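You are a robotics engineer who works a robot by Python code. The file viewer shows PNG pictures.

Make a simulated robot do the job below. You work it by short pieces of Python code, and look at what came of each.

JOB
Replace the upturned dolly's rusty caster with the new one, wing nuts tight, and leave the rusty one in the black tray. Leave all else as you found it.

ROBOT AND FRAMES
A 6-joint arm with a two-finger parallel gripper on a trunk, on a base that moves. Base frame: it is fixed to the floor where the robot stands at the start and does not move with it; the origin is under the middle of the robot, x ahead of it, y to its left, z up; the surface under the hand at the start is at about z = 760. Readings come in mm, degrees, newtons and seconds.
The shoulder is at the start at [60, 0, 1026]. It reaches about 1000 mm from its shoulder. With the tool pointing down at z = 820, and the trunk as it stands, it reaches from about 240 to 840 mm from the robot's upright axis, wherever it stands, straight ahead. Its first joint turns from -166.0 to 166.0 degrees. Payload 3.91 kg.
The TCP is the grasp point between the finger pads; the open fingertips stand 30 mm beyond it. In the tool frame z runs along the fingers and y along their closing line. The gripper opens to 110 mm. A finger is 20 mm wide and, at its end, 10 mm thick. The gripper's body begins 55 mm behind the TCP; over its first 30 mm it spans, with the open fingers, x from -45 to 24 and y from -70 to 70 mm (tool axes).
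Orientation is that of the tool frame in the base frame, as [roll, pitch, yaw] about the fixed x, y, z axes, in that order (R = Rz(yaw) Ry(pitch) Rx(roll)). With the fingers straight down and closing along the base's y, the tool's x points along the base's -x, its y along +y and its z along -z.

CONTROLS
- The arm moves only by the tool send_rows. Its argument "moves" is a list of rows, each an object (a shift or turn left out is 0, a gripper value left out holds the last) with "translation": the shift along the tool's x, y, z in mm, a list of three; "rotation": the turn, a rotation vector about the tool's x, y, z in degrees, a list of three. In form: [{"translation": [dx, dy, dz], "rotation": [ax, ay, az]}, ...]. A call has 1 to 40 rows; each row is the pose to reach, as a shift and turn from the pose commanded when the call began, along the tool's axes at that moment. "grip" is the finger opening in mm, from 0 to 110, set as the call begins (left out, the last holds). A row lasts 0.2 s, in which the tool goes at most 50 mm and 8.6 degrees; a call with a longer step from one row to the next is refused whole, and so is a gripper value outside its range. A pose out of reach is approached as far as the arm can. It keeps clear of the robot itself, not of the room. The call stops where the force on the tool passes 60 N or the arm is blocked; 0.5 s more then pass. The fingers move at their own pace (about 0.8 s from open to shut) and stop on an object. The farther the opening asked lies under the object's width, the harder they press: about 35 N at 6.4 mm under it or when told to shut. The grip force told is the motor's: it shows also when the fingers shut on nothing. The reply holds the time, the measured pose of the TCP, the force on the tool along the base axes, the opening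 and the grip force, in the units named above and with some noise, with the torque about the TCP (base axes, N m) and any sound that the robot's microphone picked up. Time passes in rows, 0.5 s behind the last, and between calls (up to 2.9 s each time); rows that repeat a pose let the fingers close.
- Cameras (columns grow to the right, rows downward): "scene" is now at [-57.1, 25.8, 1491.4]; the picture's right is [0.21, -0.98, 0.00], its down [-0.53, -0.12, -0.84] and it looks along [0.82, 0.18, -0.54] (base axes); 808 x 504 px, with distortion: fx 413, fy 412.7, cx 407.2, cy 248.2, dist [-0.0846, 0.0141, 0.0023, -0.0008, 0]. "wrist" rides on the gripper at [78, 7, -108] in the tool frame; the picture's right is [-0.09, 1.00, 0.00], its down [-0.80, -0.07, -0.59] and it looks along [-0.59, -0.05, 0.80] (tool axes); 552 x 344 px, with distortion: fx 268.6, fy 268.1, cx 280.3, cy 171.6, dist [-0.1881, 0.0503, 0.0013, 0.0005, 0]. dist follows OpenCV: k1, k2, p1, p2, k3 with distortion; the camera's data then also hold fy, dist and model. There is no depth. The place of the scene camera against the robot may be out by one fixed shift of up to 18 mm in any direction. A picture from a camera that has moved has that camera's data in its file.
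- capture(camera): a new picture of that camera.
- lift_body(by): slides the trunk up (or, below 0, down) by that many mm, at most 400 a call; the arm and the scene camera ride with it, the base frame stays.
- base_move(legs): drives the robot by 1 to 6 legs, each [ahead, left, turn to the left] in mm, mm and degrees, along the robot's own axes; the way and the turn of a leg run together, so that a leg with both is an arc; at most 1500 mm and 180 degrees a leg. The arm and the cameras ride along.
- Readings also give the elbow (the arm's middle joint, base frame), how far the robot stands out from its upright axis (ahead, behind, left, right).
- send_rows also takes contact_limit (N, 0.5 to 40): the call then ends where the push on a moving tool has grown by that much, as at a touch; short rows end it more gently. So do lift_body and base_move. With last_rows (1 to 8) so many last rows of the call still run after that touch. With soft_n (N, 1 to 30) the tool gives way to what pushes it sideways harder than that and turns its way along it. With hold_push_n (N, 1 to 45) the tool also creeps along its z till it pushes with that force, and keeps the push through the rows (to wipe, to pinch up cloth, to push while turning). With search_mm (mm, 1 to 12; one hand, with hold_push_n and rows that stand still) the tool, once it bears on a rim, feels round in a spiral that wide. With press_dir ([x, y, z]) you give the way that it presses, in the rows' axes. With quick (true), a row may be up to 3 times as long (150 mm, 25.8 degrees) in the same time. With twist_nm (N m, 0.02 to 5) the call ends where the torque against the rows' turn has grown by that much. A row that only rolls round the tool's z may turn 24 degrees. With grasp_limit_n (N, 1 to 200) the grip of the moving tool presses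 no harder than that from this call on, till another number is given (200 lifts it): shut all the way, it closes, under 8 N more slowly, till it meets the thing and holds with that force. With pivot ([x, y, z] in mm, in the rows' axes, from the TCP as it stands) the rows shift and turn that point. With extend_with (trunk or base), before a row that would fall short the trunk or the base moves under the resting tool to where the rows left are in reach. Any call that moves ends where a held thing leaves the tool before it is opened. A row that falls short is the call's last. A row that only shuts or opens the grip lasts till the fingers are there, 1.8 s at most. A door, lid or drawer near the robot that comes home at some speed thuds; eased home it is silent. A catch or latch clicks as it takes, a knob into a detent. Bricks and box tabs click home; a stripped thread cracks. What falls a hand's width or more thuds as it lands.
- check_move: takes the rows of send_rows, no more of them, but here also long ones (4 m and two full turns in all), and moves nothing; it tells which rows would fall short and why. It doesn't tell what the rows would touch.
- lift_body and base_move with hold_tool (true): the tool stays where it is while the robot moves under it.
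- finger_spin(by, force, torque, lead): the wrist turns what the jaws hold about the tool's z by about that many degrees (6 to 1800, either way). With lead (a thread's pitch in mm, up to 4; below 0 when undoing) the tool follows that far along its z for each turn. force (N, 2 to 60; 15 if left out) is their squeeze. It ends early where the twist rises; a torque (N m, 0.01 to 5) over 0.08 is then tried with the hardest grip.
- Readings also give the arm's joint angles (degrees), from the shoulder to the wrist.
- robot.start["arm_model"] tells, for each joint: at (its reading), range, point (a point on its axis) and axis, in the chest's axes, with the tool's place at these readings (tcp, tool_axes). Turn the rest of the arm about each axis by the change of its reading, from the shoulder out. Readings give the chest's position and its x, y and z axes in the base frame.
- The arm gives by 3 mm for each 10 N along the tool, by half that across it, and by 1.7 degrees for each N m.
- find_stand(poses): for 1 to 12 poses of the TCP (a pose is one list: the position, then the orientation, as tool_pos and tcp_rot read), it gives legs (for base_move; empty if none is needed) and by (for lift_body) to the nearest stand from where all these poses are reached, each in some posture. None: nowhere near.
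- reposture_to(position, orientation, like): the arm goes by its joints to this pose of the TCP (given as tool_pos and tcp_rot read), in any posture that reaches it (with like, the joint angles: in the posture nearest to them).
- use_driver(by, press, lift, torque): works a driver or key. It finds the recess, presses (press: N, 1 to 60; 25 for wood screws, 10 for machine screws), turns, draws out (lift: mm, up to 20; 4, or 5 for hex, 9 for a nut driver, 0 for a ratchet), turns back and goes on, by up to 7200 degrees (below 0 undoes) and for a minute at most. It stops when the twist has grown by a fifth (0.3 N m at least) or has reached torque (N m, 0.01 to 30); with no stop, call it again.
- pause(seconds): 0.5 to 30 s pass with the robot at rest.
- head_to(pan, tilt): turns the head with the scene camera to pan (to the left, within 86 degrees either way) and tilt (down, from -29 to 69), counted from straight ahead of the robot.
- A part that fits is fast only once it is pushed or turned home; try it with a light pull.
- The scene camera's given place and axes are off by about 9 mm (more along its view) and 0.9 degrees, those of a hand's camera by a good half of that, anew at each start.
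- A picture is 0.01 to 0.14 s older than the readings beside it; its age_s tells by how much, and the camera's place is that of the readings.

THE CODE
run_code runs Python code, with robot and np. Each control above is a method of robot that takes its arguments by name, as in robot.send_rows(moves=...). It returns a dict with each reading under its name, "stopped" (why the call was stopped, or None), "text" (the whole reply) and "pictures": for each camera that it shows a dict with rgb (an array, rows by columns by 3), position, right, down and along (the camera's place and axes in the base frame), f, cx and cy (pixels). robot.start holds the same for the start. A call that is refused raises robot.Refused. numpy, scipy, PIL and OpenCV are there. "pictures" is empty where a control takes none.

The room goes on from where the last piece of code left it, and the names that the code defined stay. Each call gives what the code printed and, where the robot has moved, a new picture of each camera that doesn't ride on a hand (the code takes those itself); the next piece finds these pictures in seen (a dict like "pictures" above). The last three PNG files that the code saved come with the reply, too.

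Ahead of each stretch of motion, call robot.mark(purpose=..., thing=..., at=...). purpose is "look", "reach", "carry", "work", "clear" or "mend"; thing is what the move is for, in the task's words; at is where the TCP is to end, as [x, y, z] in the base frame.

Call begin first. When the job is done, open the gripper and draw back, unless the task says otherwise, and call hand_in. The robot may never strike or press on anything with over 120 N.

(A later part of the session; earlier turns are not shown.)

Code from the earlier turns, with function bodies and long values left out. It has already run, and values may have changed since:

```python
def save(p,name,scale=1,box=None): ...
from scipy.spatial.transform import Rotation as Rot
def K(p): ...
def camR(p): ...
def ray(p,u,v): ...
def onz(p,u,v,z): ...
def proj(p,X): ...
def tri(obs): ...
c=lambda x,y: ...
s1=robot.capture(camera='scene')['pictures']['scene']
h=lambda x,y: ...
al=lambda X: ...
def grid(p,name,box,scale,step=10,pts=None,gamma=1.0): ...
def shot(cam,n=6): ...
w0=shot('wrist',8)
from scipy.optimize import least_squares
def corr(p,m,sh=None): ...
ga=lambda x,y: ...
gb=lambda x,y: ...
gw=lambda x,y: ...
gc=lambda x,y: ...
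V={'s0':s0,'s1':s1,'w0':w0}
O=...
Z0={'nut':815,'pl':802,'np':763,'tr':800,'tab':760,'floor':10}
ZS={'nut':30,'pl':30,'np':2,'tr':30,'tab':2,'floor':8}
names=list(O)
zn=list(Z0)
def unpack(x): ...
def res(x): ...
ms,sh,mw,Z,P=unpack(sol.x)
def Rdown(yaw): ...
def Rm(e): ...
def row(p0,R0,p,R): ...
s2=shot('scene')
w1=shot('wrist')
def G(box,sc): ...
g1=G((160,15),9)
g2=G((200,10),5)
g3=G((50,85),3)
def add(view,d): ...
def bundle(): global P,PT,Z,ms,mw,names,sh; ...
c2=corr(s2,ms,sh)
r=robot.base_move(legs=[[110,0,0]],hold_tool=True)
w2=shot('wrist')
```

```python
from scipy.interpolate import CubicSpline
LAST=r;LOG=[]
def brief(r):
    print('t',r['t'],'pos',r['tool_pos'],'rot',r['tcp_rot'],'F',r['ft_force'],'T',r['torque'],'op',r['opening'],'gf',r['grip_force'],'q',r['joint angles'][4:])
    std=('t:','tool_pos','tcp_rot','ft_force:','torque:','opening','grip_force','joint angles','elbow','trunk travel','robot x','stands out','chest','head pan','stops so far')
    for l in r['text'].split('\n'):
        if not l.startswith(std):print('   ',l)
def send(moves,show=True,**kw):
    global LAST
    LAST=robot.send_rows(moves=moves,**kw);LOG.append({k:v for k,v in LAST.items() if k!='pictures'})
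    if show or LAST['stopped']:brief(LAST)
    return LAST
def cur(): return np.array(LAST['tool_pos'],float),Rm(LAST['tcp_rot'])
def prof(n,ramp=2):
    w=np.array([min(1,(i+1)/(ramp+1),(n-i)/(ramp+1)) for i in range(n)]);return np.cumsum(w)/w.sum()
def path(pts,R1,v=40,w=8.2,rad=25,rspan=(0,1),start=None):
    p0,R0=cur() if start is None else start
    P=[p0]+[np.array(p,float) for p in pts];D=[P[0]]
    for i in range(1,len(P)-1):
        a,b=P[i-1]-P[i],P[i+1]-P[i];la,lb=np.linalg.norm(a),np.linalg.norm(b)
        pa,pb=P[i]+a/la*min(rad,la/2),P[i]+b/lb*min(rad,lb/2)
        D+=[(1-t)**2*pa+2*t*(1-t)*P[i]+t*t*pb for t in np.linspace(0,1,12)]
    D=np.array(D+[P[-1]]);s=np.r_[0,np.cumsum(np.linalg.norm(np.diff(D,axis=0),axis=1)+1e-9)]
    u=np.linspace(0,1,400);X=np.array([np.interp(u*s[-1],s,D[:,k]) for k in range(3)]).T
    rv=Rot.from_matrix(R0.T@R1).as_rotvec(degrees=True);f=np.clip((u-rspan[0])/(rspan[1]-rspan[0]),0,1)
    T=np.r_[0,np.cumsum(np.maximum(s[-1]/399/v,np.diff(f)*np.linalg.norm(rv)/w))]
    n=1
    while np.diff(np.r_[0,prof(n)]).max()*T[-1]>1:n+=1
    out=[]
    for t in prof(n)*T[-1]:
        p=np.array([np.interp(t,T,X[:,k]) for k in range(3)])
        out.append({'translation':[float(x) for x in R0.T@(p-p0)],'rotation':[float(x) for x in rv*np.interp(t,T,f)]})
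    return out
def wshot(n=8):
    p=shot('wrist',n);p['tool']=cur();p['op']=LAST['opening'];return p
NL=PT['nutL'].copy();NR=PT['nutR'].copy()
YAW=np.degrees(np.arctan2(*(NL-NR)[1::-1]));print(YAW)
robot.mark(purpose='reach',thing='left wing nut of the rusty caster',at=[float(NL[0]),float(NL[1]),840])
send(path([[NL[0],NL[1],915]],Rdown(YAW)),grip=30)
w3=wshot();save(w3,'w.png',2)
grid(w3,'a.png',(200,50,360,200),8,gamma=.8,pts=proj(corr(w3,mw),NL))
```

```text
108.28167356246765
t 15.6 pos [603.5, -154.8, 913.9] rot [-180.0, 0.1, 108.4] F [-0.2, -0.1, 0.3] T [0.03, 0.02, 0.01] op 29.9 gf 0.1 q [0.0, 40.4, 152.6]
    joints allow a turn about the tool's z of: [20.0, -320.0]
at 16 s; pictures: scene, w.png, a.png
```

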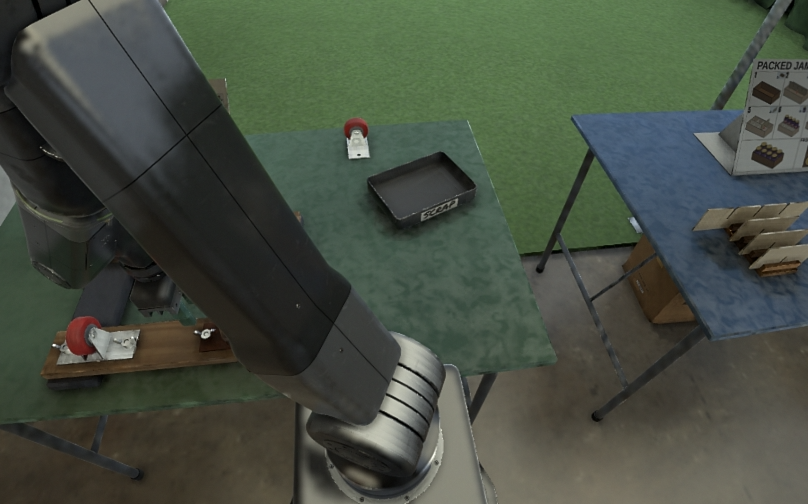

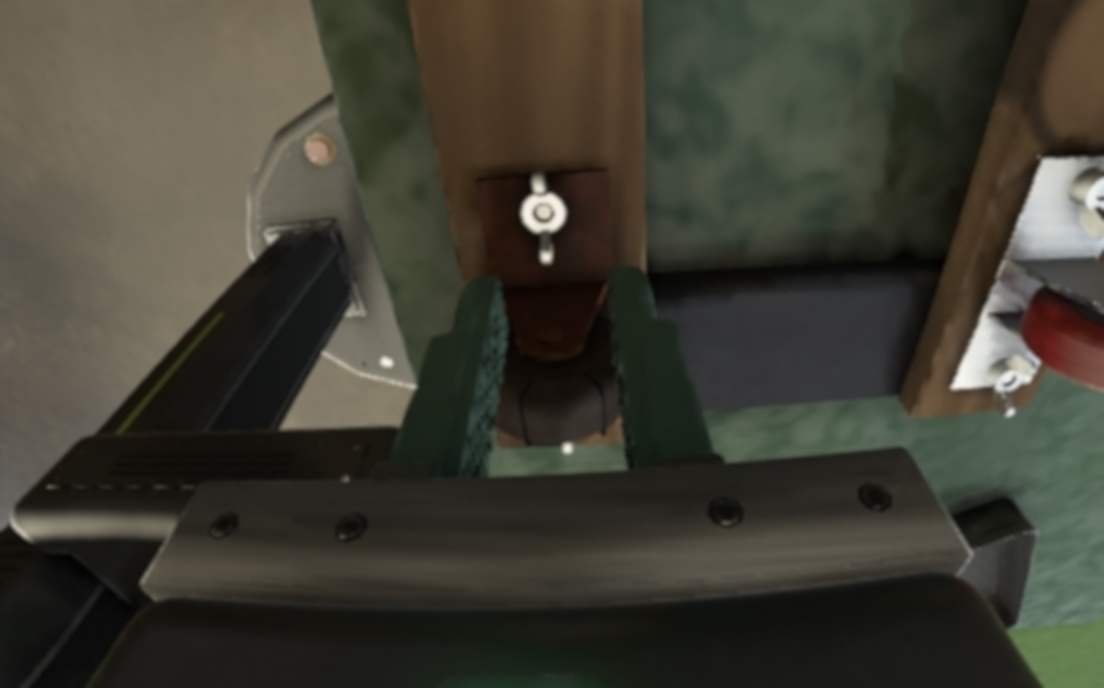

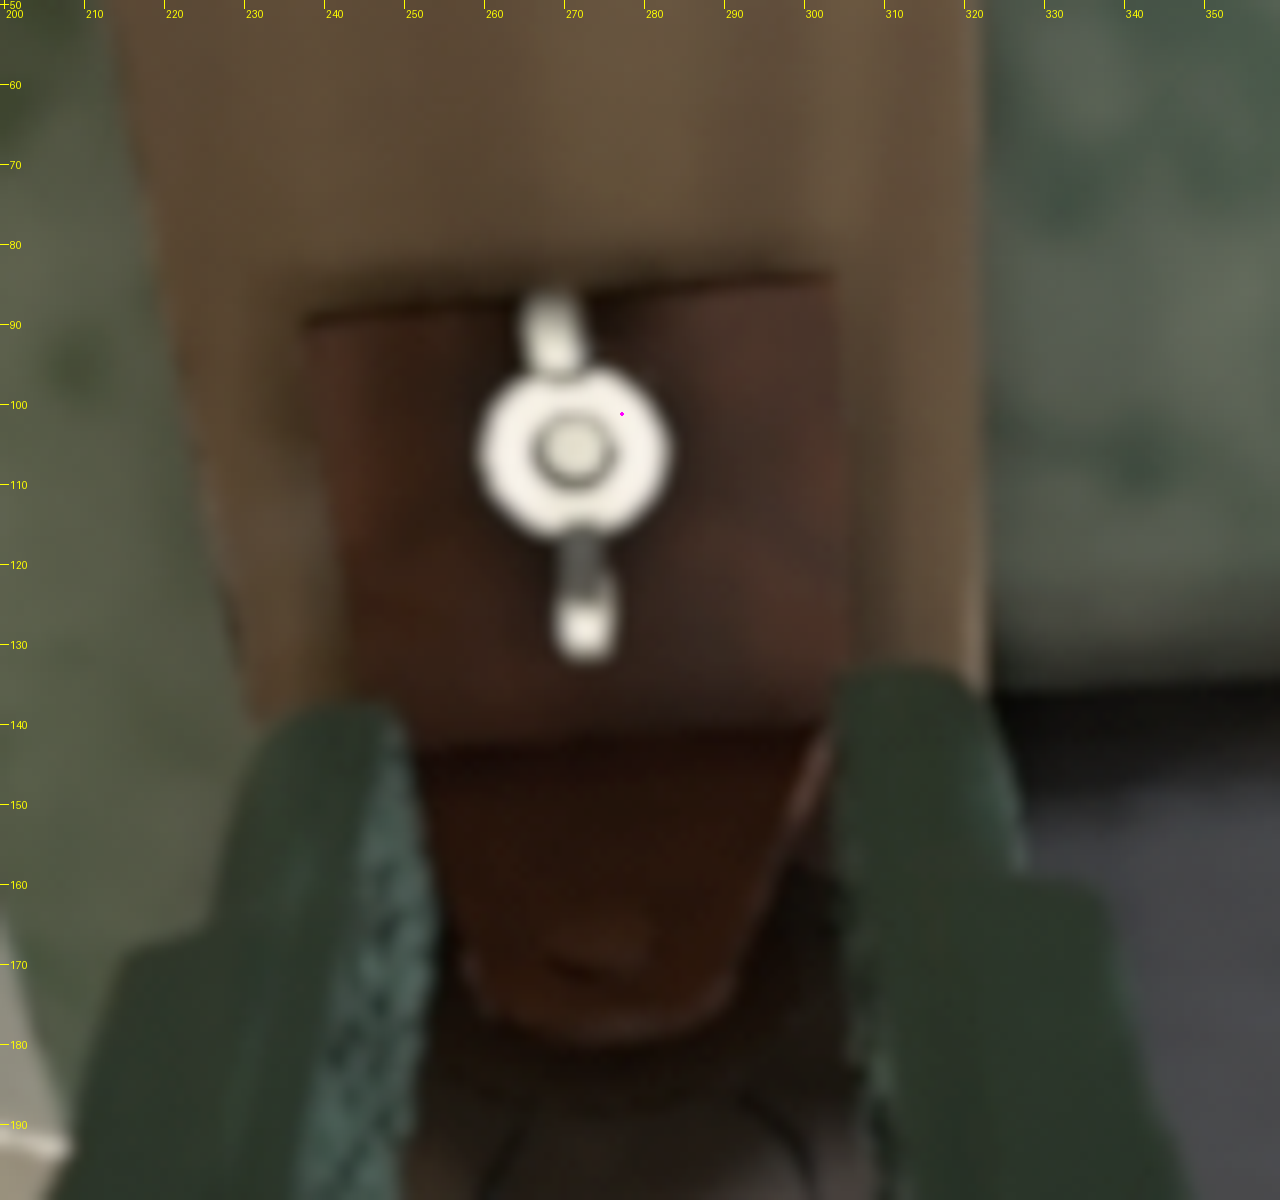

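```python
g4=G((200,50),8)
V['w3']=w3
add('w3',{'nutL':g4(574,452),'rp1':g4(302,324),'rp2':g4(835,281)})
bundle()
grid(w3,'a.png',(450,60,552,215),8,gamma=.9,pts=proj(corr(w3,mw),[PT[k] for k in('fp1','fp2','nut5')]))
s3=shot('scene');grid(s3,'b.png',(110,260,250,370),9,gamma=.6,pts=proj(corr(s3,ms,sh),[cur()[0]+cur()[1]@[x,y,30] for x in(-10,10) for y in(-25,-15,15,25)]+[PT['nutL']]))
```

```text
28.22073257472129 [ 0.42  0.21 -0.97 -7.51 -3.14 -3.61] [-7.02 -3.29  2.83] [ 0.24 -0.03 -0.26  2.06 -6.11 -0.5 ] {'nut': 818.8, 'pl': 807.5, 'np': 763.7, 'tr': 801.4, 'tab': 760.3, 'floor': 11.4}
(array([0.1 , 0.1 , 0.09, 1.69, 2.65, 2.88]), array([1.57, 1.72, 4.34]), array([0.26, 0.14, 0.13, 0.94, 1.88, 1.71]))
nutL [ 598.42 -155.16  818.77] [ 525.21 -326.1   818.77] [0.67 0.8  2.01]
nutR [ 632.72 -259.5   818.76] [ 526.93 -435.92  818.76] [0.92 1.06 2.05]
nut3 [553.91 -22.25 818.58] [ 522.23 -185.96  818.58] [0.84 0.9  2.04]
nut4 [518.66  82.31 818.99] [519.67 -75.65 818.99] [1.13 1.05 2.06]
nut5 [ 869.56 -180.86  818.77] [ 776.44 -431.26  818.77] [1.65 1.09 2.07]
rp1 [ 569.25 -152.21  807.34] [ 498.23 -314.61  807.34] [0.77 0.82 1.99]
rp2 [ 620.53 -135.3   807.41] [ 552.22 -313.71  807.41] [0.74 0.8  2.01]
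rp3 [ 610.21 -279.46  807.52] [ 499.5  -448.28  807.52] [1.52 1.19 2.04]
lp1 [532.59 -43.52 807.72] [ 495.55 -199.93  807.72] [0.82 0.86 2.  ]
lp2 [585.09 -25.74 807.68] [ 550.97 -198.56  807.68] [0.87 0.93 2.02]
lp3 [489.74  85.48 807.27] [493.   -64.03 807.27] [0.93 0.94 2.01]
fp1 [806.27 -73.06 807.58] [ 748.07 -309.52  807.58] [1.38 1.08 2.03]
fp2 [ 849.36 -202.19  807.51] [ 750.81 -445.62  807.51] [1.53 1.07 2.03]
n1 [1290.86 -200.14  763.67] [1172.95 -574.96  763.67] [4.   1.9  1.74]
n2 [1160.58 -245.89  763.71] [1034.95 -579.89  763.71] [2.97 1.6  1.72]
n3 [1179.69 -298.36  763.65] [1037.6  -635.67  763.65] [3.06 1.64 1.72]
nh [1182.84 -267.51  763.72] [1049.78 -607.16  763.72] [3.03 1.63 1.72]
nax [1220.25 -255.03  810.37] [1089.21 -606.37  810.37] [4.16 1.68 2.69]
t1 [1055.41 -325.66  801.39] [ 910.83 -624.78  801.39] [2.85 1.48 2.14]
t2 [1196.82 -484.26  801.42] [ 998.67 -818.26  801.42] [3.41 1.84 2.15]
t3 [1083.51 -582.88  801.28] [ 861.16 -878.72  801.28] [3.08 1.86 2.15]
tc [ 695.77 -768.99  760.36] [ 435.61 -941.11  760.36] [2.32 1.98 1.72]
brace [ 741.14 -674.82  262.89] [ 506.93 -864.68  262.89] [18.31 14.83 26.67]
foot2 [  879.75 -1142.5     11.43] [  500.2  -1352.43    11.43] [6.26 6.84 7.95]
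at 16 s; pictures: a.png, b.png
```

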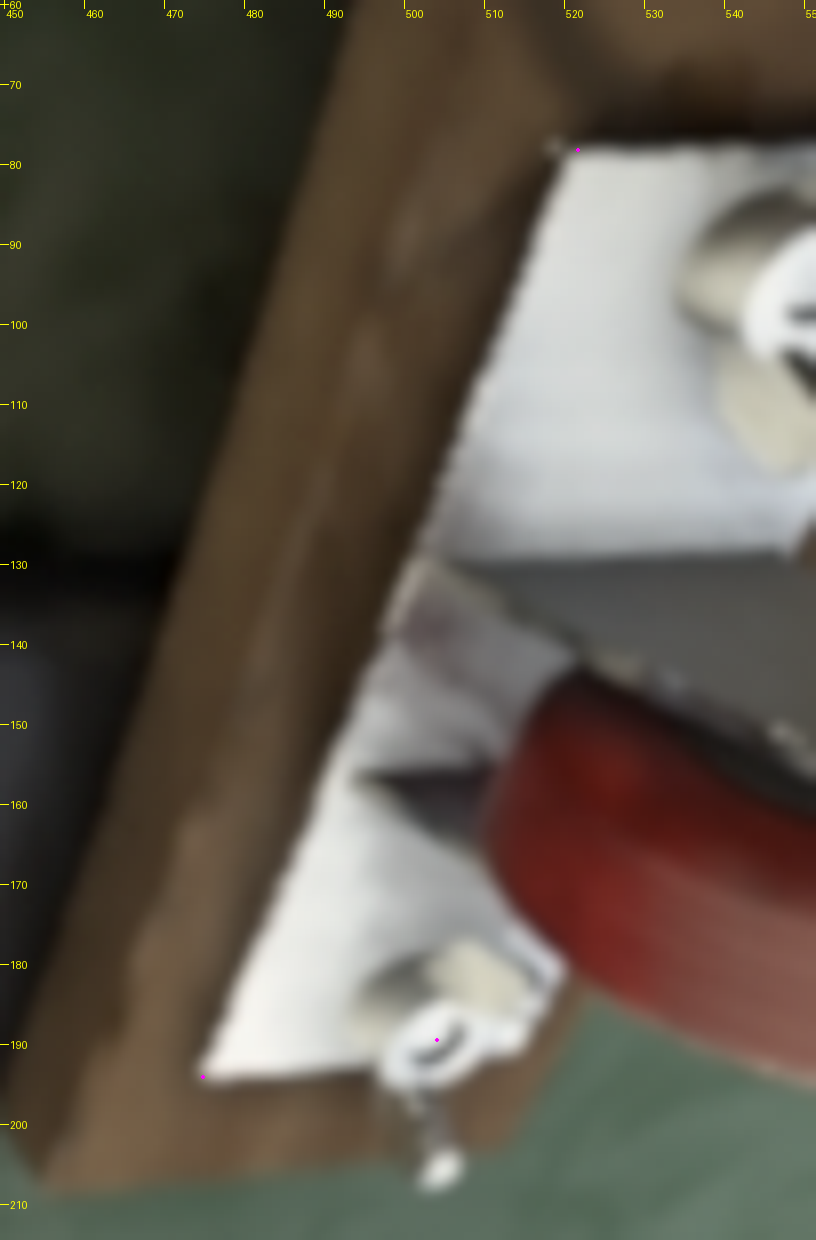

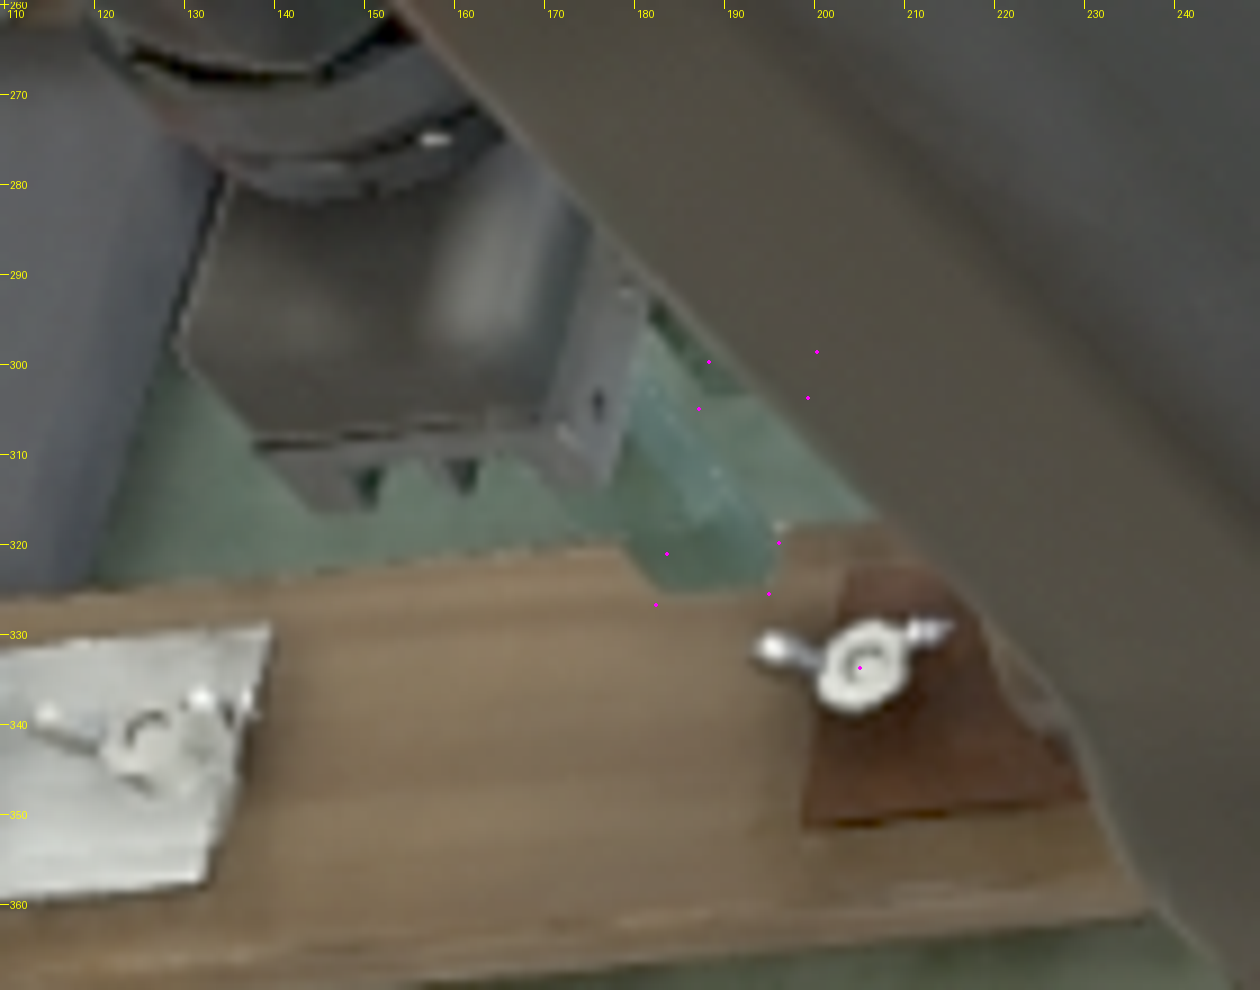

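```python
g5=G((450,60),8)
add('w3',{'fp1':g5(570,149),'fp2':g5(201,1079),'nut5':g5(437,1044)})
NL=PT['nutL'].copy();NR=PT['nutR'].copy()
send(path([[NL[0],NL[1],864]],Rdown(YAW),v=20))
w4=wshot()
def tp(*X): p,R=cur(); return [p+R@np.array(x,float) for x in X]
grid(w4,'a.png',(200,70,360,240),7,gamma=.8,pts=proj(corr(w4,mw),[NL]+tp(*[(x,y,30) for x in(-10,10) for y in(-15,15)])))
```

```text
t 17.0 pos [596.5, -154.6, 864.8] rot [-180.0, 0.1, 108.4] F [0.3, -0.4, -0.1] T [-0.04, 0.01, -0.01] op 29.9 gf 0.0 q [0.0, 31.5, 153.5]
    joints allow a turn about the tool's z of: [20.0, -320.0]
at 17 s; pictures: scene, a.png
```

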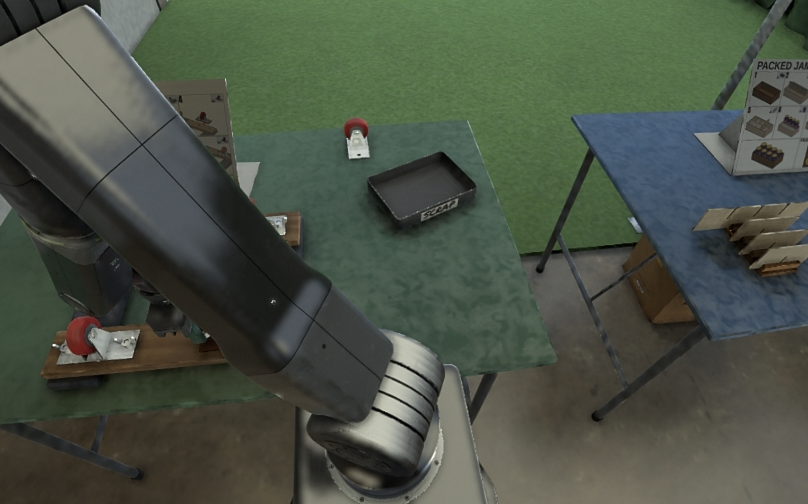

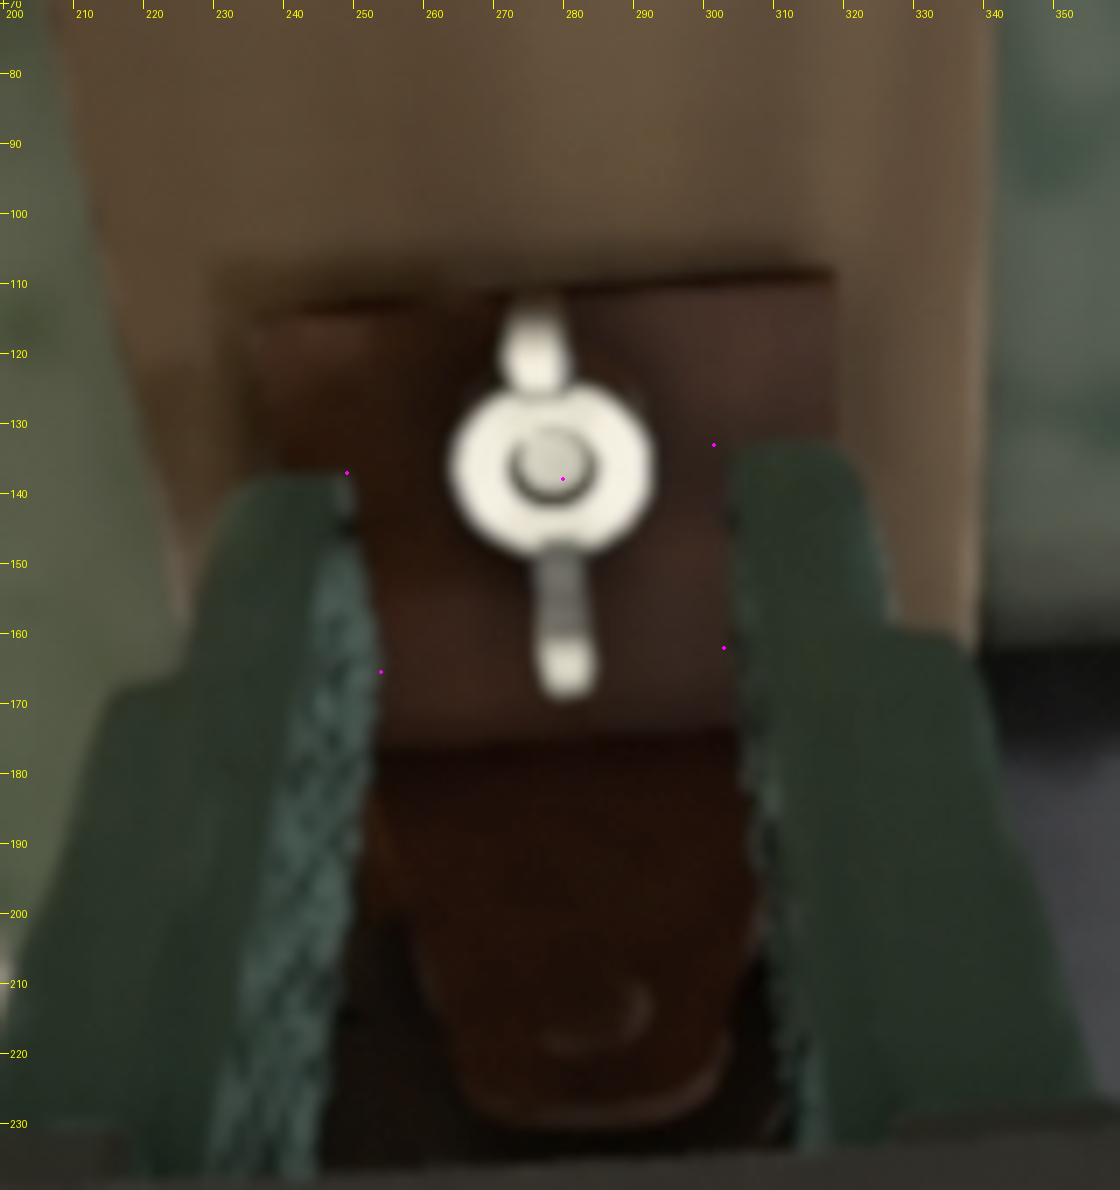

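```python
from scipy.ndimage import map_coordinates
def gray(p): return p['rgb'].astype(float).mean(2)
def hubfit(p,C,wing_yaw,R=9,excl=32):
    q=corr(p,mw);C=np.array(C,float);g=(gray(p)/255)**2.2
    for it in range(3):
        E=[]
        for a in np.arange(0,360,6):
            d=(a-wing_yaw)%180
            if min(d,180-d)<excl:continue
            e=np.array([np.cos(np.radians(a)),np.sin(np.radians(a)),0]);rr=np.arange(R-3,R+3.5,.1)
            uv=proj(q,C+rr[:,None]*e);v=map_coordinates(g,[uv[:,1],uv[:,0]],order=3)
            dv=-np.gradient(v);k=dv.argmax();wt=np.clip(dv-dv[k]*.5,0,None);E.append(C+e*(wt@rr/wt.sum()))
        E=np.array(E);s=least_squares(lambda x:np.linalg.norm(E[:,:2]-x[:2],axis=1)-x[2],[C[0],C[1],R],loss='soft_l1',f_scale=.15)
        C[:2]=s.x[:2];R=s.x[2]
    return C,R,proj(q,C)[0],float(np.std(s.fun))
V['w4']=w4;V['w2']=w2
for k in('w1','w2','w3','w4'):
    f=hubfit(V[k],NL,YAW);print(k,f);add(k,{'nutL':tuple(f[2])})
for k in('w1','w2'):
    f=hubfit(V[k],NR,YAW);print(k,f);add(k,{'nutR':tuple(f[2])})
g6=G((200,70),7);add('w4',{'rp1':g6(250,322),'rp2':g6(837,279)})
for w in(w3,w4):p,R=w['tool'];print(R.T@(w['position']-p))
FING=[((10,-14.95,30),(250,137.5)),((10,14.95,30),(304,133.3)),((-10,-14.95,30),(254,165)),((-10,14.95,30),(305,161.5))]
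bundle()
q3,q4,q1=corr(w3,mw),corr(w4,mw),corr(w1,mw)
print('wing top',tri([(q1,*g1(893,381)),(corr(s3,ms,sh),*G((110,260),9)(925,630)),(corr(s1,ms,sh),*gb(544,679))]),tri([(q1,*g1(1117,361)),(corr(s3,ms,sh),*G((110,260),9)(772,648)),(corr(s1,ms,sh),*gb(510,722))]))
print('fork base',al(onz(q4,*g6(560,741),807.5)),'fork top',al(tri([(q3,*g4(610,1040)),(q4,*g6(590,1125)),(q1,*g1(655,420))])[0]))
```

```text
w1 (array([ 598.72, -155.09,  818.77]), np.float64(8.40079016021658), array([271.74,  54.11]), 0.07943875193749575)
w2 (array([ 598.41, -154.66,  818.77]), np.float64(8.397692957115554), array([272.57,  54.27]), 0.06826081936756527)
w3 (array([ 598.52, -155.26,  818.77]), np.float64(8.39175934139437), array([271.27, 106.15]), 0.04770294044846865)
w4 (array([ 597.37, -154.41,  818.77]), np.float64(8.432044719479986), array([278.53, 136.65]), 0.04691083561308505)
w1 (array([ 633.14, -259.36,  818.76]), np.float64(8.527631734258549), array([184.97,  64.15]), 0.07859017339365237)
w2 (array([ 632.85, -258.75,  818.76]), np.float64(8.430818055860845), array([185.75,  64.32]), 0.15771611098349103)
[  77.7     7.57 -108.44]
[  77.67    7.35 -108.04]
32.856108803815715 [ 0.41  0.21 -0.97 -7.66 -3.03 -3.41] [-7.41 -3.28  2.96] [ 0.49 -0.1  -0.33  2.56 -4.97 -0.5 ] {'nut': 818.6, 'pl': 807.5, 'np': 763.6, 'tr': 801.2, 'tab': 760.3, 'floor': 11.5}
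(array([0.1 , 0.09, 0.09, 1.67, 2.62, 2.85]), array([1.51, 1.68, 4.28]), array([0.21, 0.11, 0.1 , 0.67, 1.63, 1.6 ]))
nutL [ 598.15 -155.15  818.56] [ 524.96 -326.01  818.56] [0.49 0.68 1.96]
nutR [ 632.64 -259.57  818.52] [ 526.83 -435.96  818.52] [0.71 0.86 2.01]
nut3 [553.39 -22.15 818.41] [ 521.77 -185.71  818.41] [0.71 0.8  2.  ]
nut4 [518.25  82.32 818.81] [519.29 -75.52 818.81] [1.06 0.97 2.03]
nut5 [ 868.96 -180.84  818.62] [ 775.87 -431.07  818.62] [1.41 0.85 2.02]
rp1 [ 568.41 -152.13  807.36] [ 497.45 -314.28  807.36] [0.59 0.71 1.95]
rp2 [ 620.3  -135.14  807.28] [ 552.05 -313.49  807.28] [0.56 0.69 1.98]
rp3 [ 609.61 -279.35  807.48] [ 498.96 -447.99  807.48] [1.41 1.11 2.01]
lp1 [532.02 -43.46 807.7 ] [ 495.03 -199.71  807.7 ] [0.66 0.76 1.97]
lp2 [584.51 -25.71 807.64] [ 550.43 -198.36  807.64] [0.74 0.82 1.99]
lp3 [489.13  85.51 807.27] [492.43 -63.82 807.27] [0.75 0.83 1.98]
fp1 [805.07 -73.03 807.55] [ 746.93 -309.13  807.55] [1.04 0.77 2.  ]
fp2 [ 848.37 -202.05  807.48] [ 749.9  -445.19  807.48] [1.28 0.85 2.  ]
n1 [1289.98 -200.08  763.55] [1172.13 -574.63  763.55] [3.93 1.75 1.72]
n2 [1159.82 -245.83  763.59] [1034.25 -579.6   763.59] [2.89 1.44 1.7 ]
n3 [1178.92 -298.28  763.53] [1036.89 -635.37  763.53] [2.97 1.49 1.7 ]
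nh [1182.07 -267.44  763.6 ] [1049.07 -606.86  763.6 ] [2.95 1.48 1.7 ]
nax [1219.54 -254.97  810.18] [1088.55 -606.09  810.18] [4.11 1.53 2.67]
t1 [1054.75 -325.57  801.23] [ 910.22 -624.5   801.23] [2.77 1.35 2.12]
t2 [1196.1  -484.15  801.26] [ 998.02 -817.93  801.26] [3.32 1.71 2.14]
t3 [1082.85 -582.75  801.13] [ 860.57 -878.4   801.13] [2.98 1.75 2.13]
tc [ 695.14 -768.82  760.33] [ 435.07 -940.75  760.33] [2.17 1.93 1.72]
brace [ 739.92 -674.29  263.63] [ 505.93 -863.82  263.63] [18.26 14.79 26.62]
foot2 [  878.93 -1142.34    11.48] [  499.46 -1352.03    11.48] [6.14 6.83 7.96]
wing top (array([ 603.93, -169.11,  826.92]), [0.89, 0.76, 0.61]) (array([ 594.15, -141.81,  827.77]), [0.43, 0.41, 0.07])
fork base [ 522.46 -364.97  807.5 ] fork top [ 524.44 -368.97  857.93]
at 17 s; pictures: none, as the robot has not moved
```

```python
CAMT=np.array([77.7,7.45,-108.25])
RTC=Rot.from_matrix([w['tool'][1].T@camR(w) for w in(w3,w4)]+[Rm([-179.9,0,-180]).T@camR(w0),Rm([-179.9,0,-161.7]).T@camR(w1)]).mean().as_matrix()
def toolof(w):
    R=camR(w)@RTC.T;return w['position']-R@CAMT,R
def intool(w,X): p,R=toolof(w);return R.T@(np.array(X)-p)
f=hubfit(w4,PT['nutL'],YAW);print(f,toolof(w4)[0],intool(w4,f[0]))
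p,R=toolof(w4)
for X,uv in FING:print(intool(w4,onz(corr(w4,mw),*uv,p[2]-30)))
d=intool(w4,f[0])
rows=[{'translation':[float(d[0]*min(1,2*k)),float((d[1]-.3)*min(1,2*k)),float(24.5*k)]} for k in (.2,.4,.6,.8,.93,1)]
send(rows,contact_limit=6)
w5=wshot();f=hubfit(w5,PT['nutL'],YAW);print(f,toolof(w5)[0],intool(w5,f[0]))
grid(w5,'a.png',(200,70,360,240),7,gamma=.8,pts=[f[2]])
```

```text
(array([ 597.74, -154.88,  818.56]), np.float64(8.455880773556007), array([278.53, 136.65]), 0.04555392135322318) [ 596.28 -154.88  864.72] [-0.3   1.43 46.16]
[  9.29 -14.01  29.98]
[ 9.46 17.   29.95]
[-10.03 -14.41  30.05]
[-9.97 16.92 30.02]
t 18.7 pos [598.5, -155.8, 840.0] rot [-180.0, 0.1, 108.4] F [-0.4, -0.9, 0.6] T [0.0, -0.02, -0.04] op 29.9 gf 0.1 q [0.0, 27.3, 153.3]
    joints allow a turn about the tool's z of: [20.0, -320.0]
(array([ 599.15, -155.45,  818.56]), np.float64(8.506418579896833), array([275.19, 157.29]), 0.040431524382744936) [ 599.2  -154.78  840.95] [-0.56 -0.24 22.39]
at 19 s; pictures: scene, a.png
```

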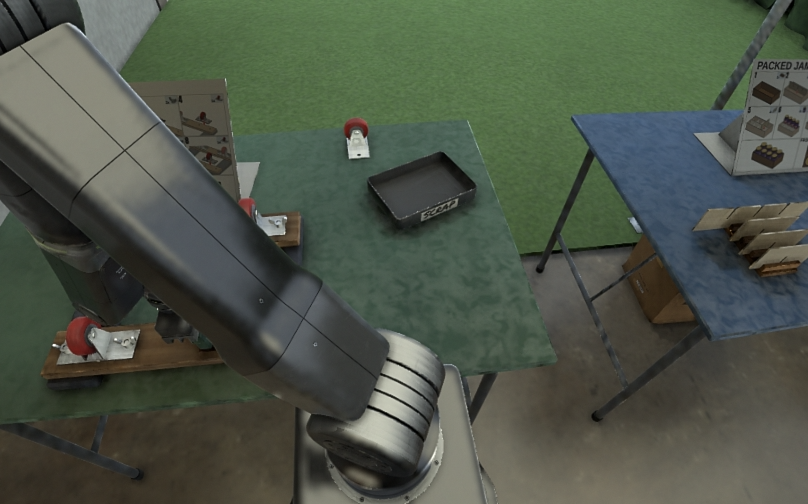

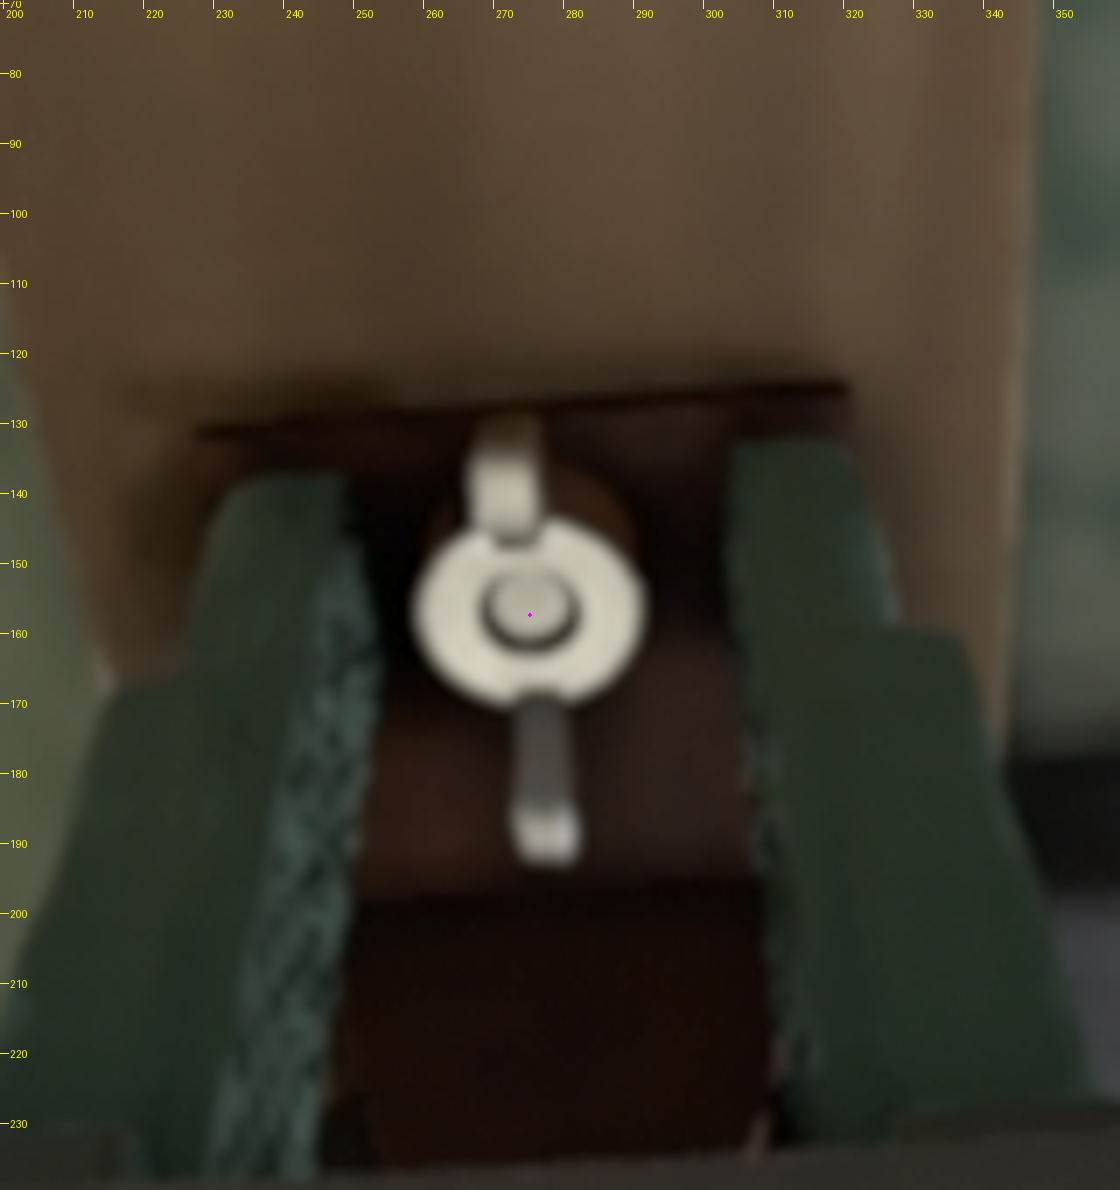

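```python
robot.mark(purpose='work',thing='left wing nut of the rusty caster',at=[597.5,-155.5,841])
send([{'translation':[-.3,-1.3,0]}]*4,grip=0)
w6=wshot();f=hubfit(w6,PT['nutL'],YAW,excl=32);print(f,toolof(w6)[0],intool(w6,f[0]))
def rz(a,z=0,x=0,y=0): return {'translation':[float(x),float(y),float(z)],'rotation':[0,0,float(a)]}
if np.linalg.norm(LAST['ft_force'])<10:
    send([rz(-a) for a in(4,10,18,28,40)],twist_nm=2.0)
w7=wshot()
grid(w6,'a.png',(200,90,360,220),6,gamma=.8);grid(w7,'b.png',(200,90,360,220),6,gamma=.8)
```

```text
t 19.5 pos [598.2, -155.0, 840.8] rot [-180.0, 0.2, 108.4] F [-1.0, -0.9, -1.0] T [0.01, 0.0, 0.01] op 14.8 gf 35.5 q [0.0, 27.4, 153.4]
    mean force: [-0.37, -0.25, 0.23]
    joints allow a turn about the tool's z of: [20.0, -320.0]
(array([ 598.4 , -156.11,  818.56]), np.float64(8.082658321969271), array([277.24, 156.77]), 0.5374316630485104) [ 597.49 -156.56  840.12] [ 0.22  1.02 21.56]
t 20.9 pos [598.7, -155.0, 840.9] rot [179.8, -0.2, 148.3] F [0.0, 0.6, 2.0] T [0.03, 0.0, -0.07] op 14.9 gf 34.7 q [0.5, 27.0, 112.9]
    joints allow a turn about the tool's z of: [60.0, -280.0]
at 21 s; pictures: scene, a.png, b.png
```

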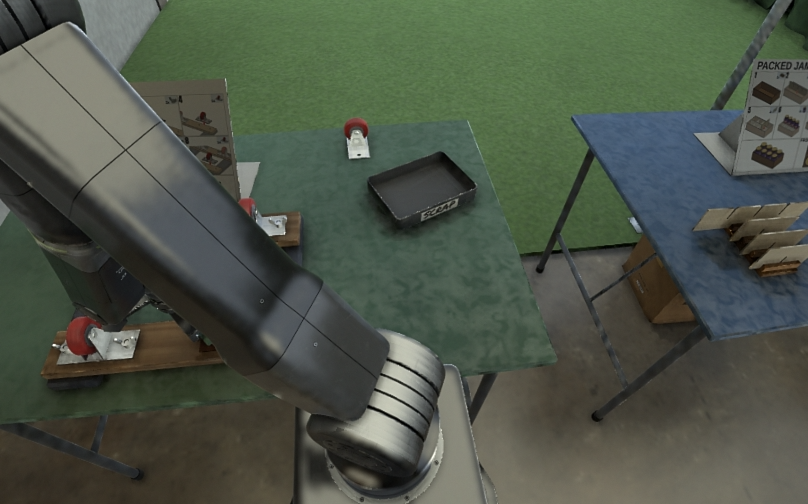

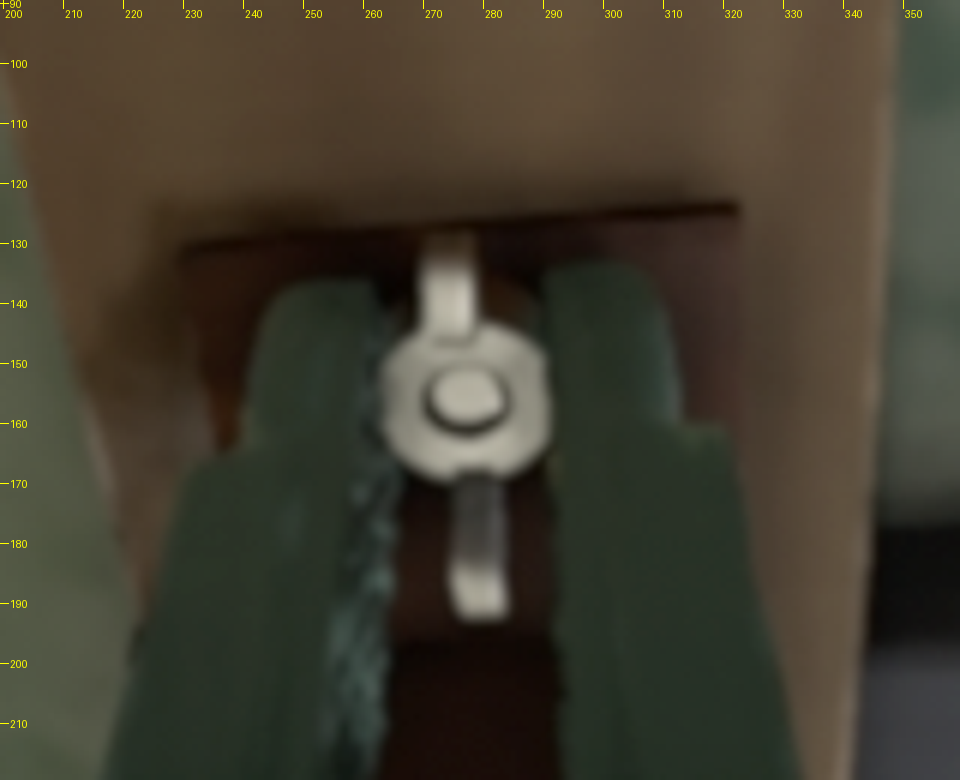

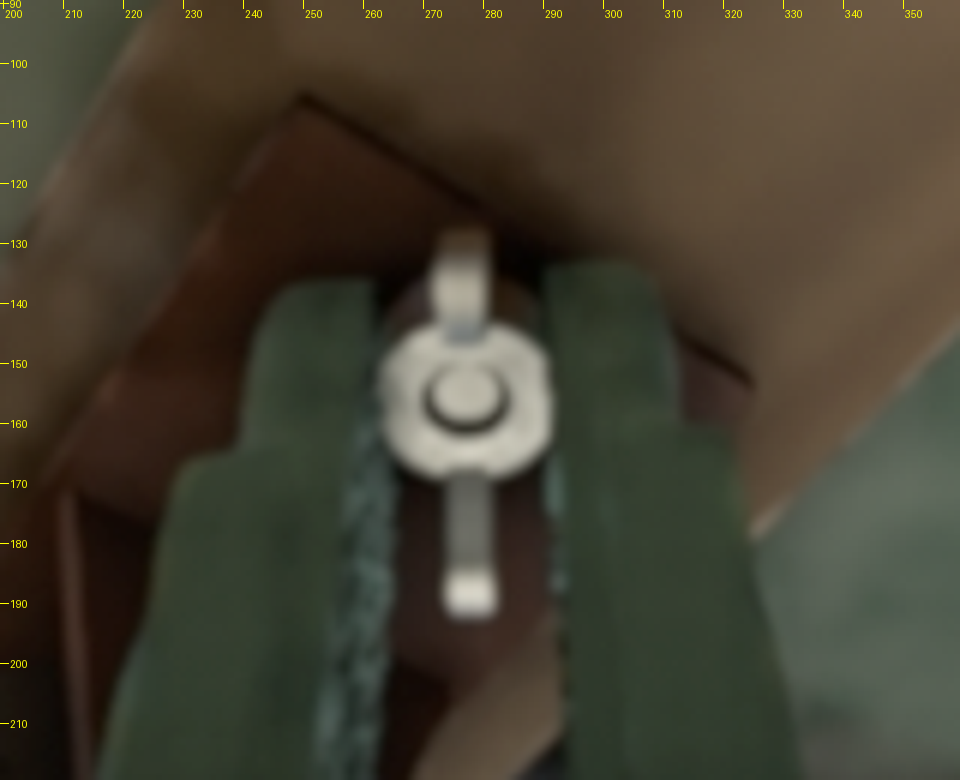

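```python
def steps(total,mx=23.5,ramp=1):
    n=1
    while np.diff(np.r_[0,prof(n,ramp)]).max()*abs(total)>mx:n+=1
    return prof(n,ramp)
try:
    send([rz(-270*k,z=-1.1*k) for k in steps(270)],twist_nm=1.0);HELIX=True
except robot.Refused as e:
    print('refused',e);HELIX=False
    send([rz(-264*k) for k in steps(264)]+[rz(-270,z=-1.1)],twist_nm=1.0)
w8=wshot();print(toolof(w8)[0])
grid(w8,'a.png',(200,90,360,220),6,gamma=.8);save(w8,'w.png',2)
```

```text
t 23.8 pos [597.5, -156.9, 841.7] rot [-179.8, 0.2, 58.3] F [-4.1, 1.0, 0.9] T [0.03, -0.05, -0.04] op 14.8 gf 35.1 q [0.6, 27.5, -157.3]
    joints allow a turn about the tool's z of: [330.0, -10.0]
[ 596.86 -155.89  840.48]
at 24 s; pictures: scene, a.png, w.png
```

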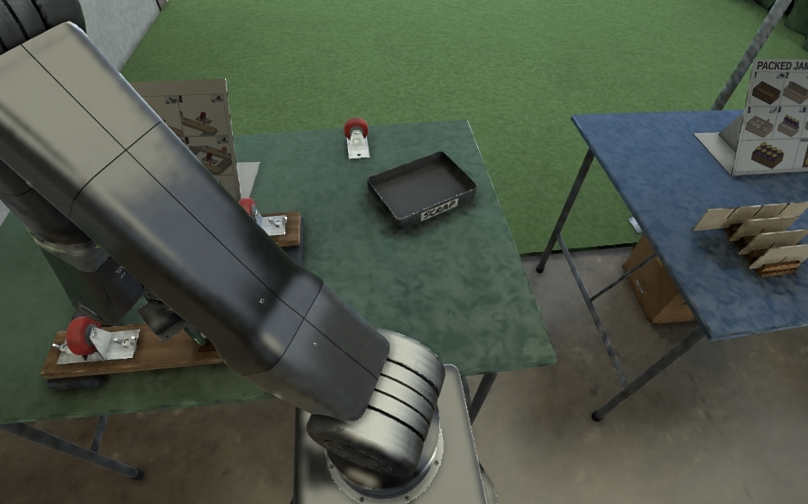

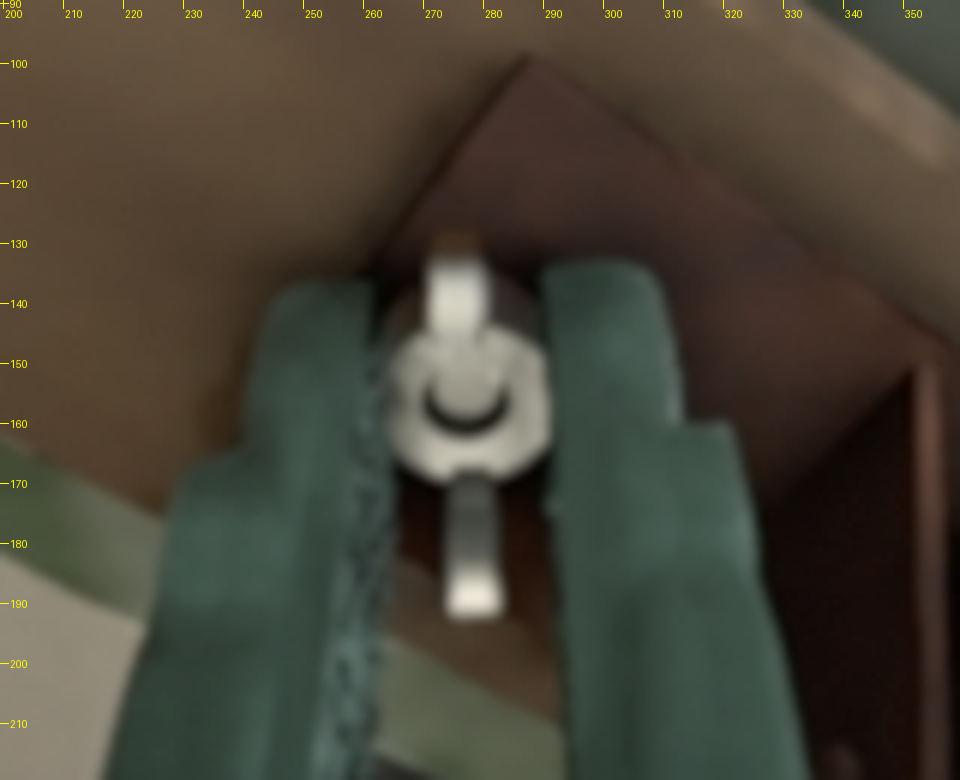

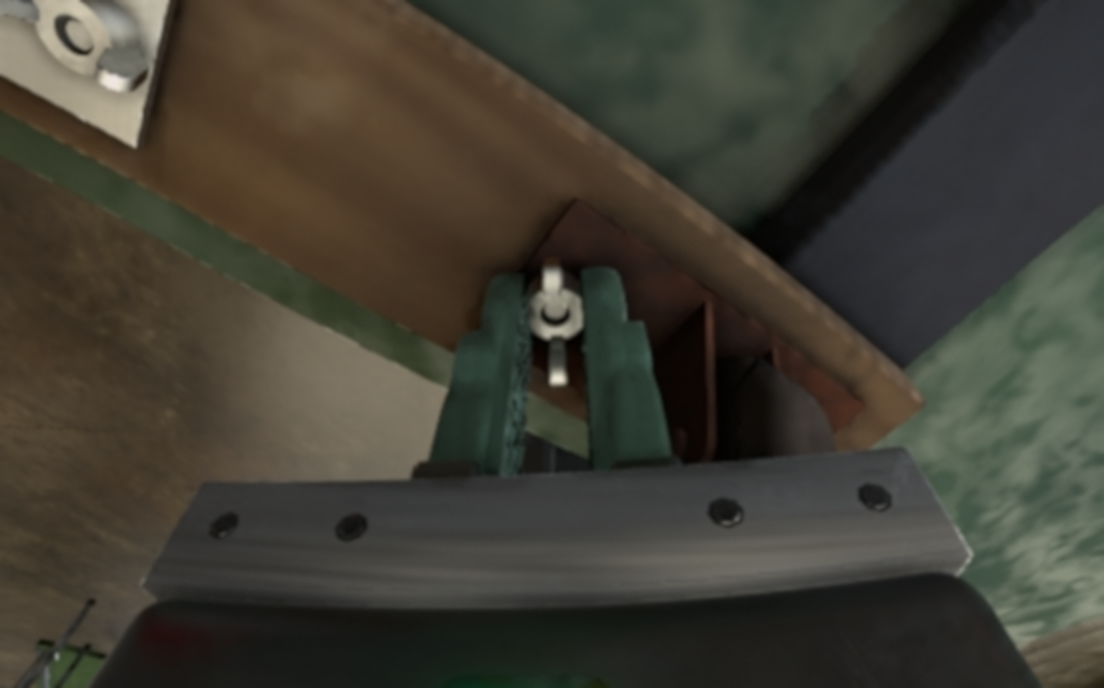

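```python
print(HELIX)
def hop(ang,dz,h=22,x=0,y=0,grip=26,show=False):
    fr=[0,5,20,43.3,66.6,90,113.4,136.7,160,175,180];hz=[0,.55,1,1,1,1,1,1,1,.45,0]
    return send([rz(ang*a/180,z=-h*k+dz*(1-k)*(a>90),x=x*a/180,y=y*a/180) for a,k in zip(fr,hz)],grip=grip,show=show)
def undo(ang=180,pitch=1.3,pull=1.5):
    ks=steps(ang)
    return send([rz(0)]+[rz(-ang*k,z=-pitch*ang/360*k-pull*np.clip((k-.6)/.4,0,1)) for k in ks],grip=0,twist_nm=1.0)
TURN=310
hop(180,0,show=True)
wa=wshot(4);f=hubfit(wa,PT['nutL']+[0,0,1.1],LAST['tcp_rot'][2]);print(f,intool(wa,f[0]))
grid(wa,'a.png',(200,90,360,220),5,gamma=.8)
if not LAST['stopped'] and np.linalg.norm(LAST['ft_force'])<4:
    undo();TURN+=180
    wb=wshot(4);grid(wb,'b.png',(200,90,360,220),5,gamma=.8)
```

```text
True
Traceback (most recent call last):
  File "code20", line 9, in <module>
    hop(180,0,show=True)
    ~~~^^^^^^^^^^^^^^^^^
  File "code20", line 4, in hop
    return send([rz(ang*a/180,z=-h*k+dz*(1-k)*(a>90),x=x*a/180,y=y*a/180) for a,k in zip(fr,hz)],grip=grip,show=show)
  File "code13", line 10, in send
    LAST=robot.send_rows(moves=moves,**kw);LOG.append({k:v for k,v in LAST.items() if k!='pictures'})
Refused: row 3 steps farther than a row can; nothing moved
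at 24 s; pictures: scene
```

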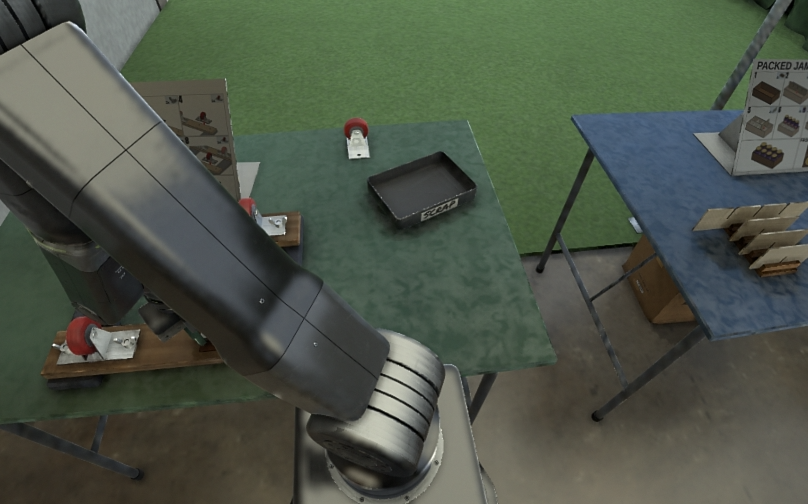

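```python
def hop(ang,dz,h=22,x=0,y=0,grip=26,show=False):
    s=np.sign(ang);A_=abs(ang);n=int(np.ceil((A_-25)/23.5))
    rows=[rz(0),rz(s*4,-h*.55),rz(s*12.5,-h,x,y)]+[rz(s*(12.5+(A_-25)*(i+1)/n),-h,x,y) for i in range(n)]+[rz(s*(A_-4),dz-(h+dz)*.42,x,y),rz(ang,dz,x,y)]
    return send(rows,grip=grip,show=show)
def undo(ang=180,pitch=1.3,pull=1.5):
    rows=[rz(0)]+[rz(-(ang-8)*k,z=-pitch*ang/360*k) for k in np.cumsum([.5]+[1]*7)/7.5]+[rz(-ang,z=-pitch*ang/360-pull)]
    return send(rows,grip=0,twist_nm=1.0)
hop(180,0,show=True)
wa=wshot(4);f=hubfit(wa,PT['nutL']+[0,0,1.1],LAST['tcp_rot'][2]);print(f,intool(wa,f[0]))
grid(wa,'a.png',(200,90,360,220),5,gamma=.8)
if not LAST['stopped'] and np.linalg.norm(LAST['ft_force'])<4:
    undo();TURN+=180
    wb=wshot(4);grid(wb,'b.png',(200,90,360,220),5,gamma=.8)
```

```text
t 28.3 pos [597.5, -154.9, 841.8] rot [179.6, 0.2, -121.8] F [-0.7, -0.7, 0.4] T [-0.02, 0.03, -0.01] op 25.8 gf 0.1 q [0.7, 27.3, 22.9]
    joints allow a turn about the tool's z of: [150.0, -190.0]
(array([ 597.57, -155.42,  819.66]), np.float64(8.369585654729045), array([277.44, 156.22]), 0.049624106335463665) [ 1.    1.21 20.91]
t 31.1 pos [598.1, -154.6, 841.7] rot [-179.8, 0.2, 58.3] F [-3.4, 1.1, -4.1] T [0.06, 0.1, -0.03] op 14.8 gf 34.4 q [0.5, 27.8, -157.2]
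    joints allow a turn about the tool's z of: [330.0, -10.0]
at 31 s; pictures: scene, a.png, b.png
```

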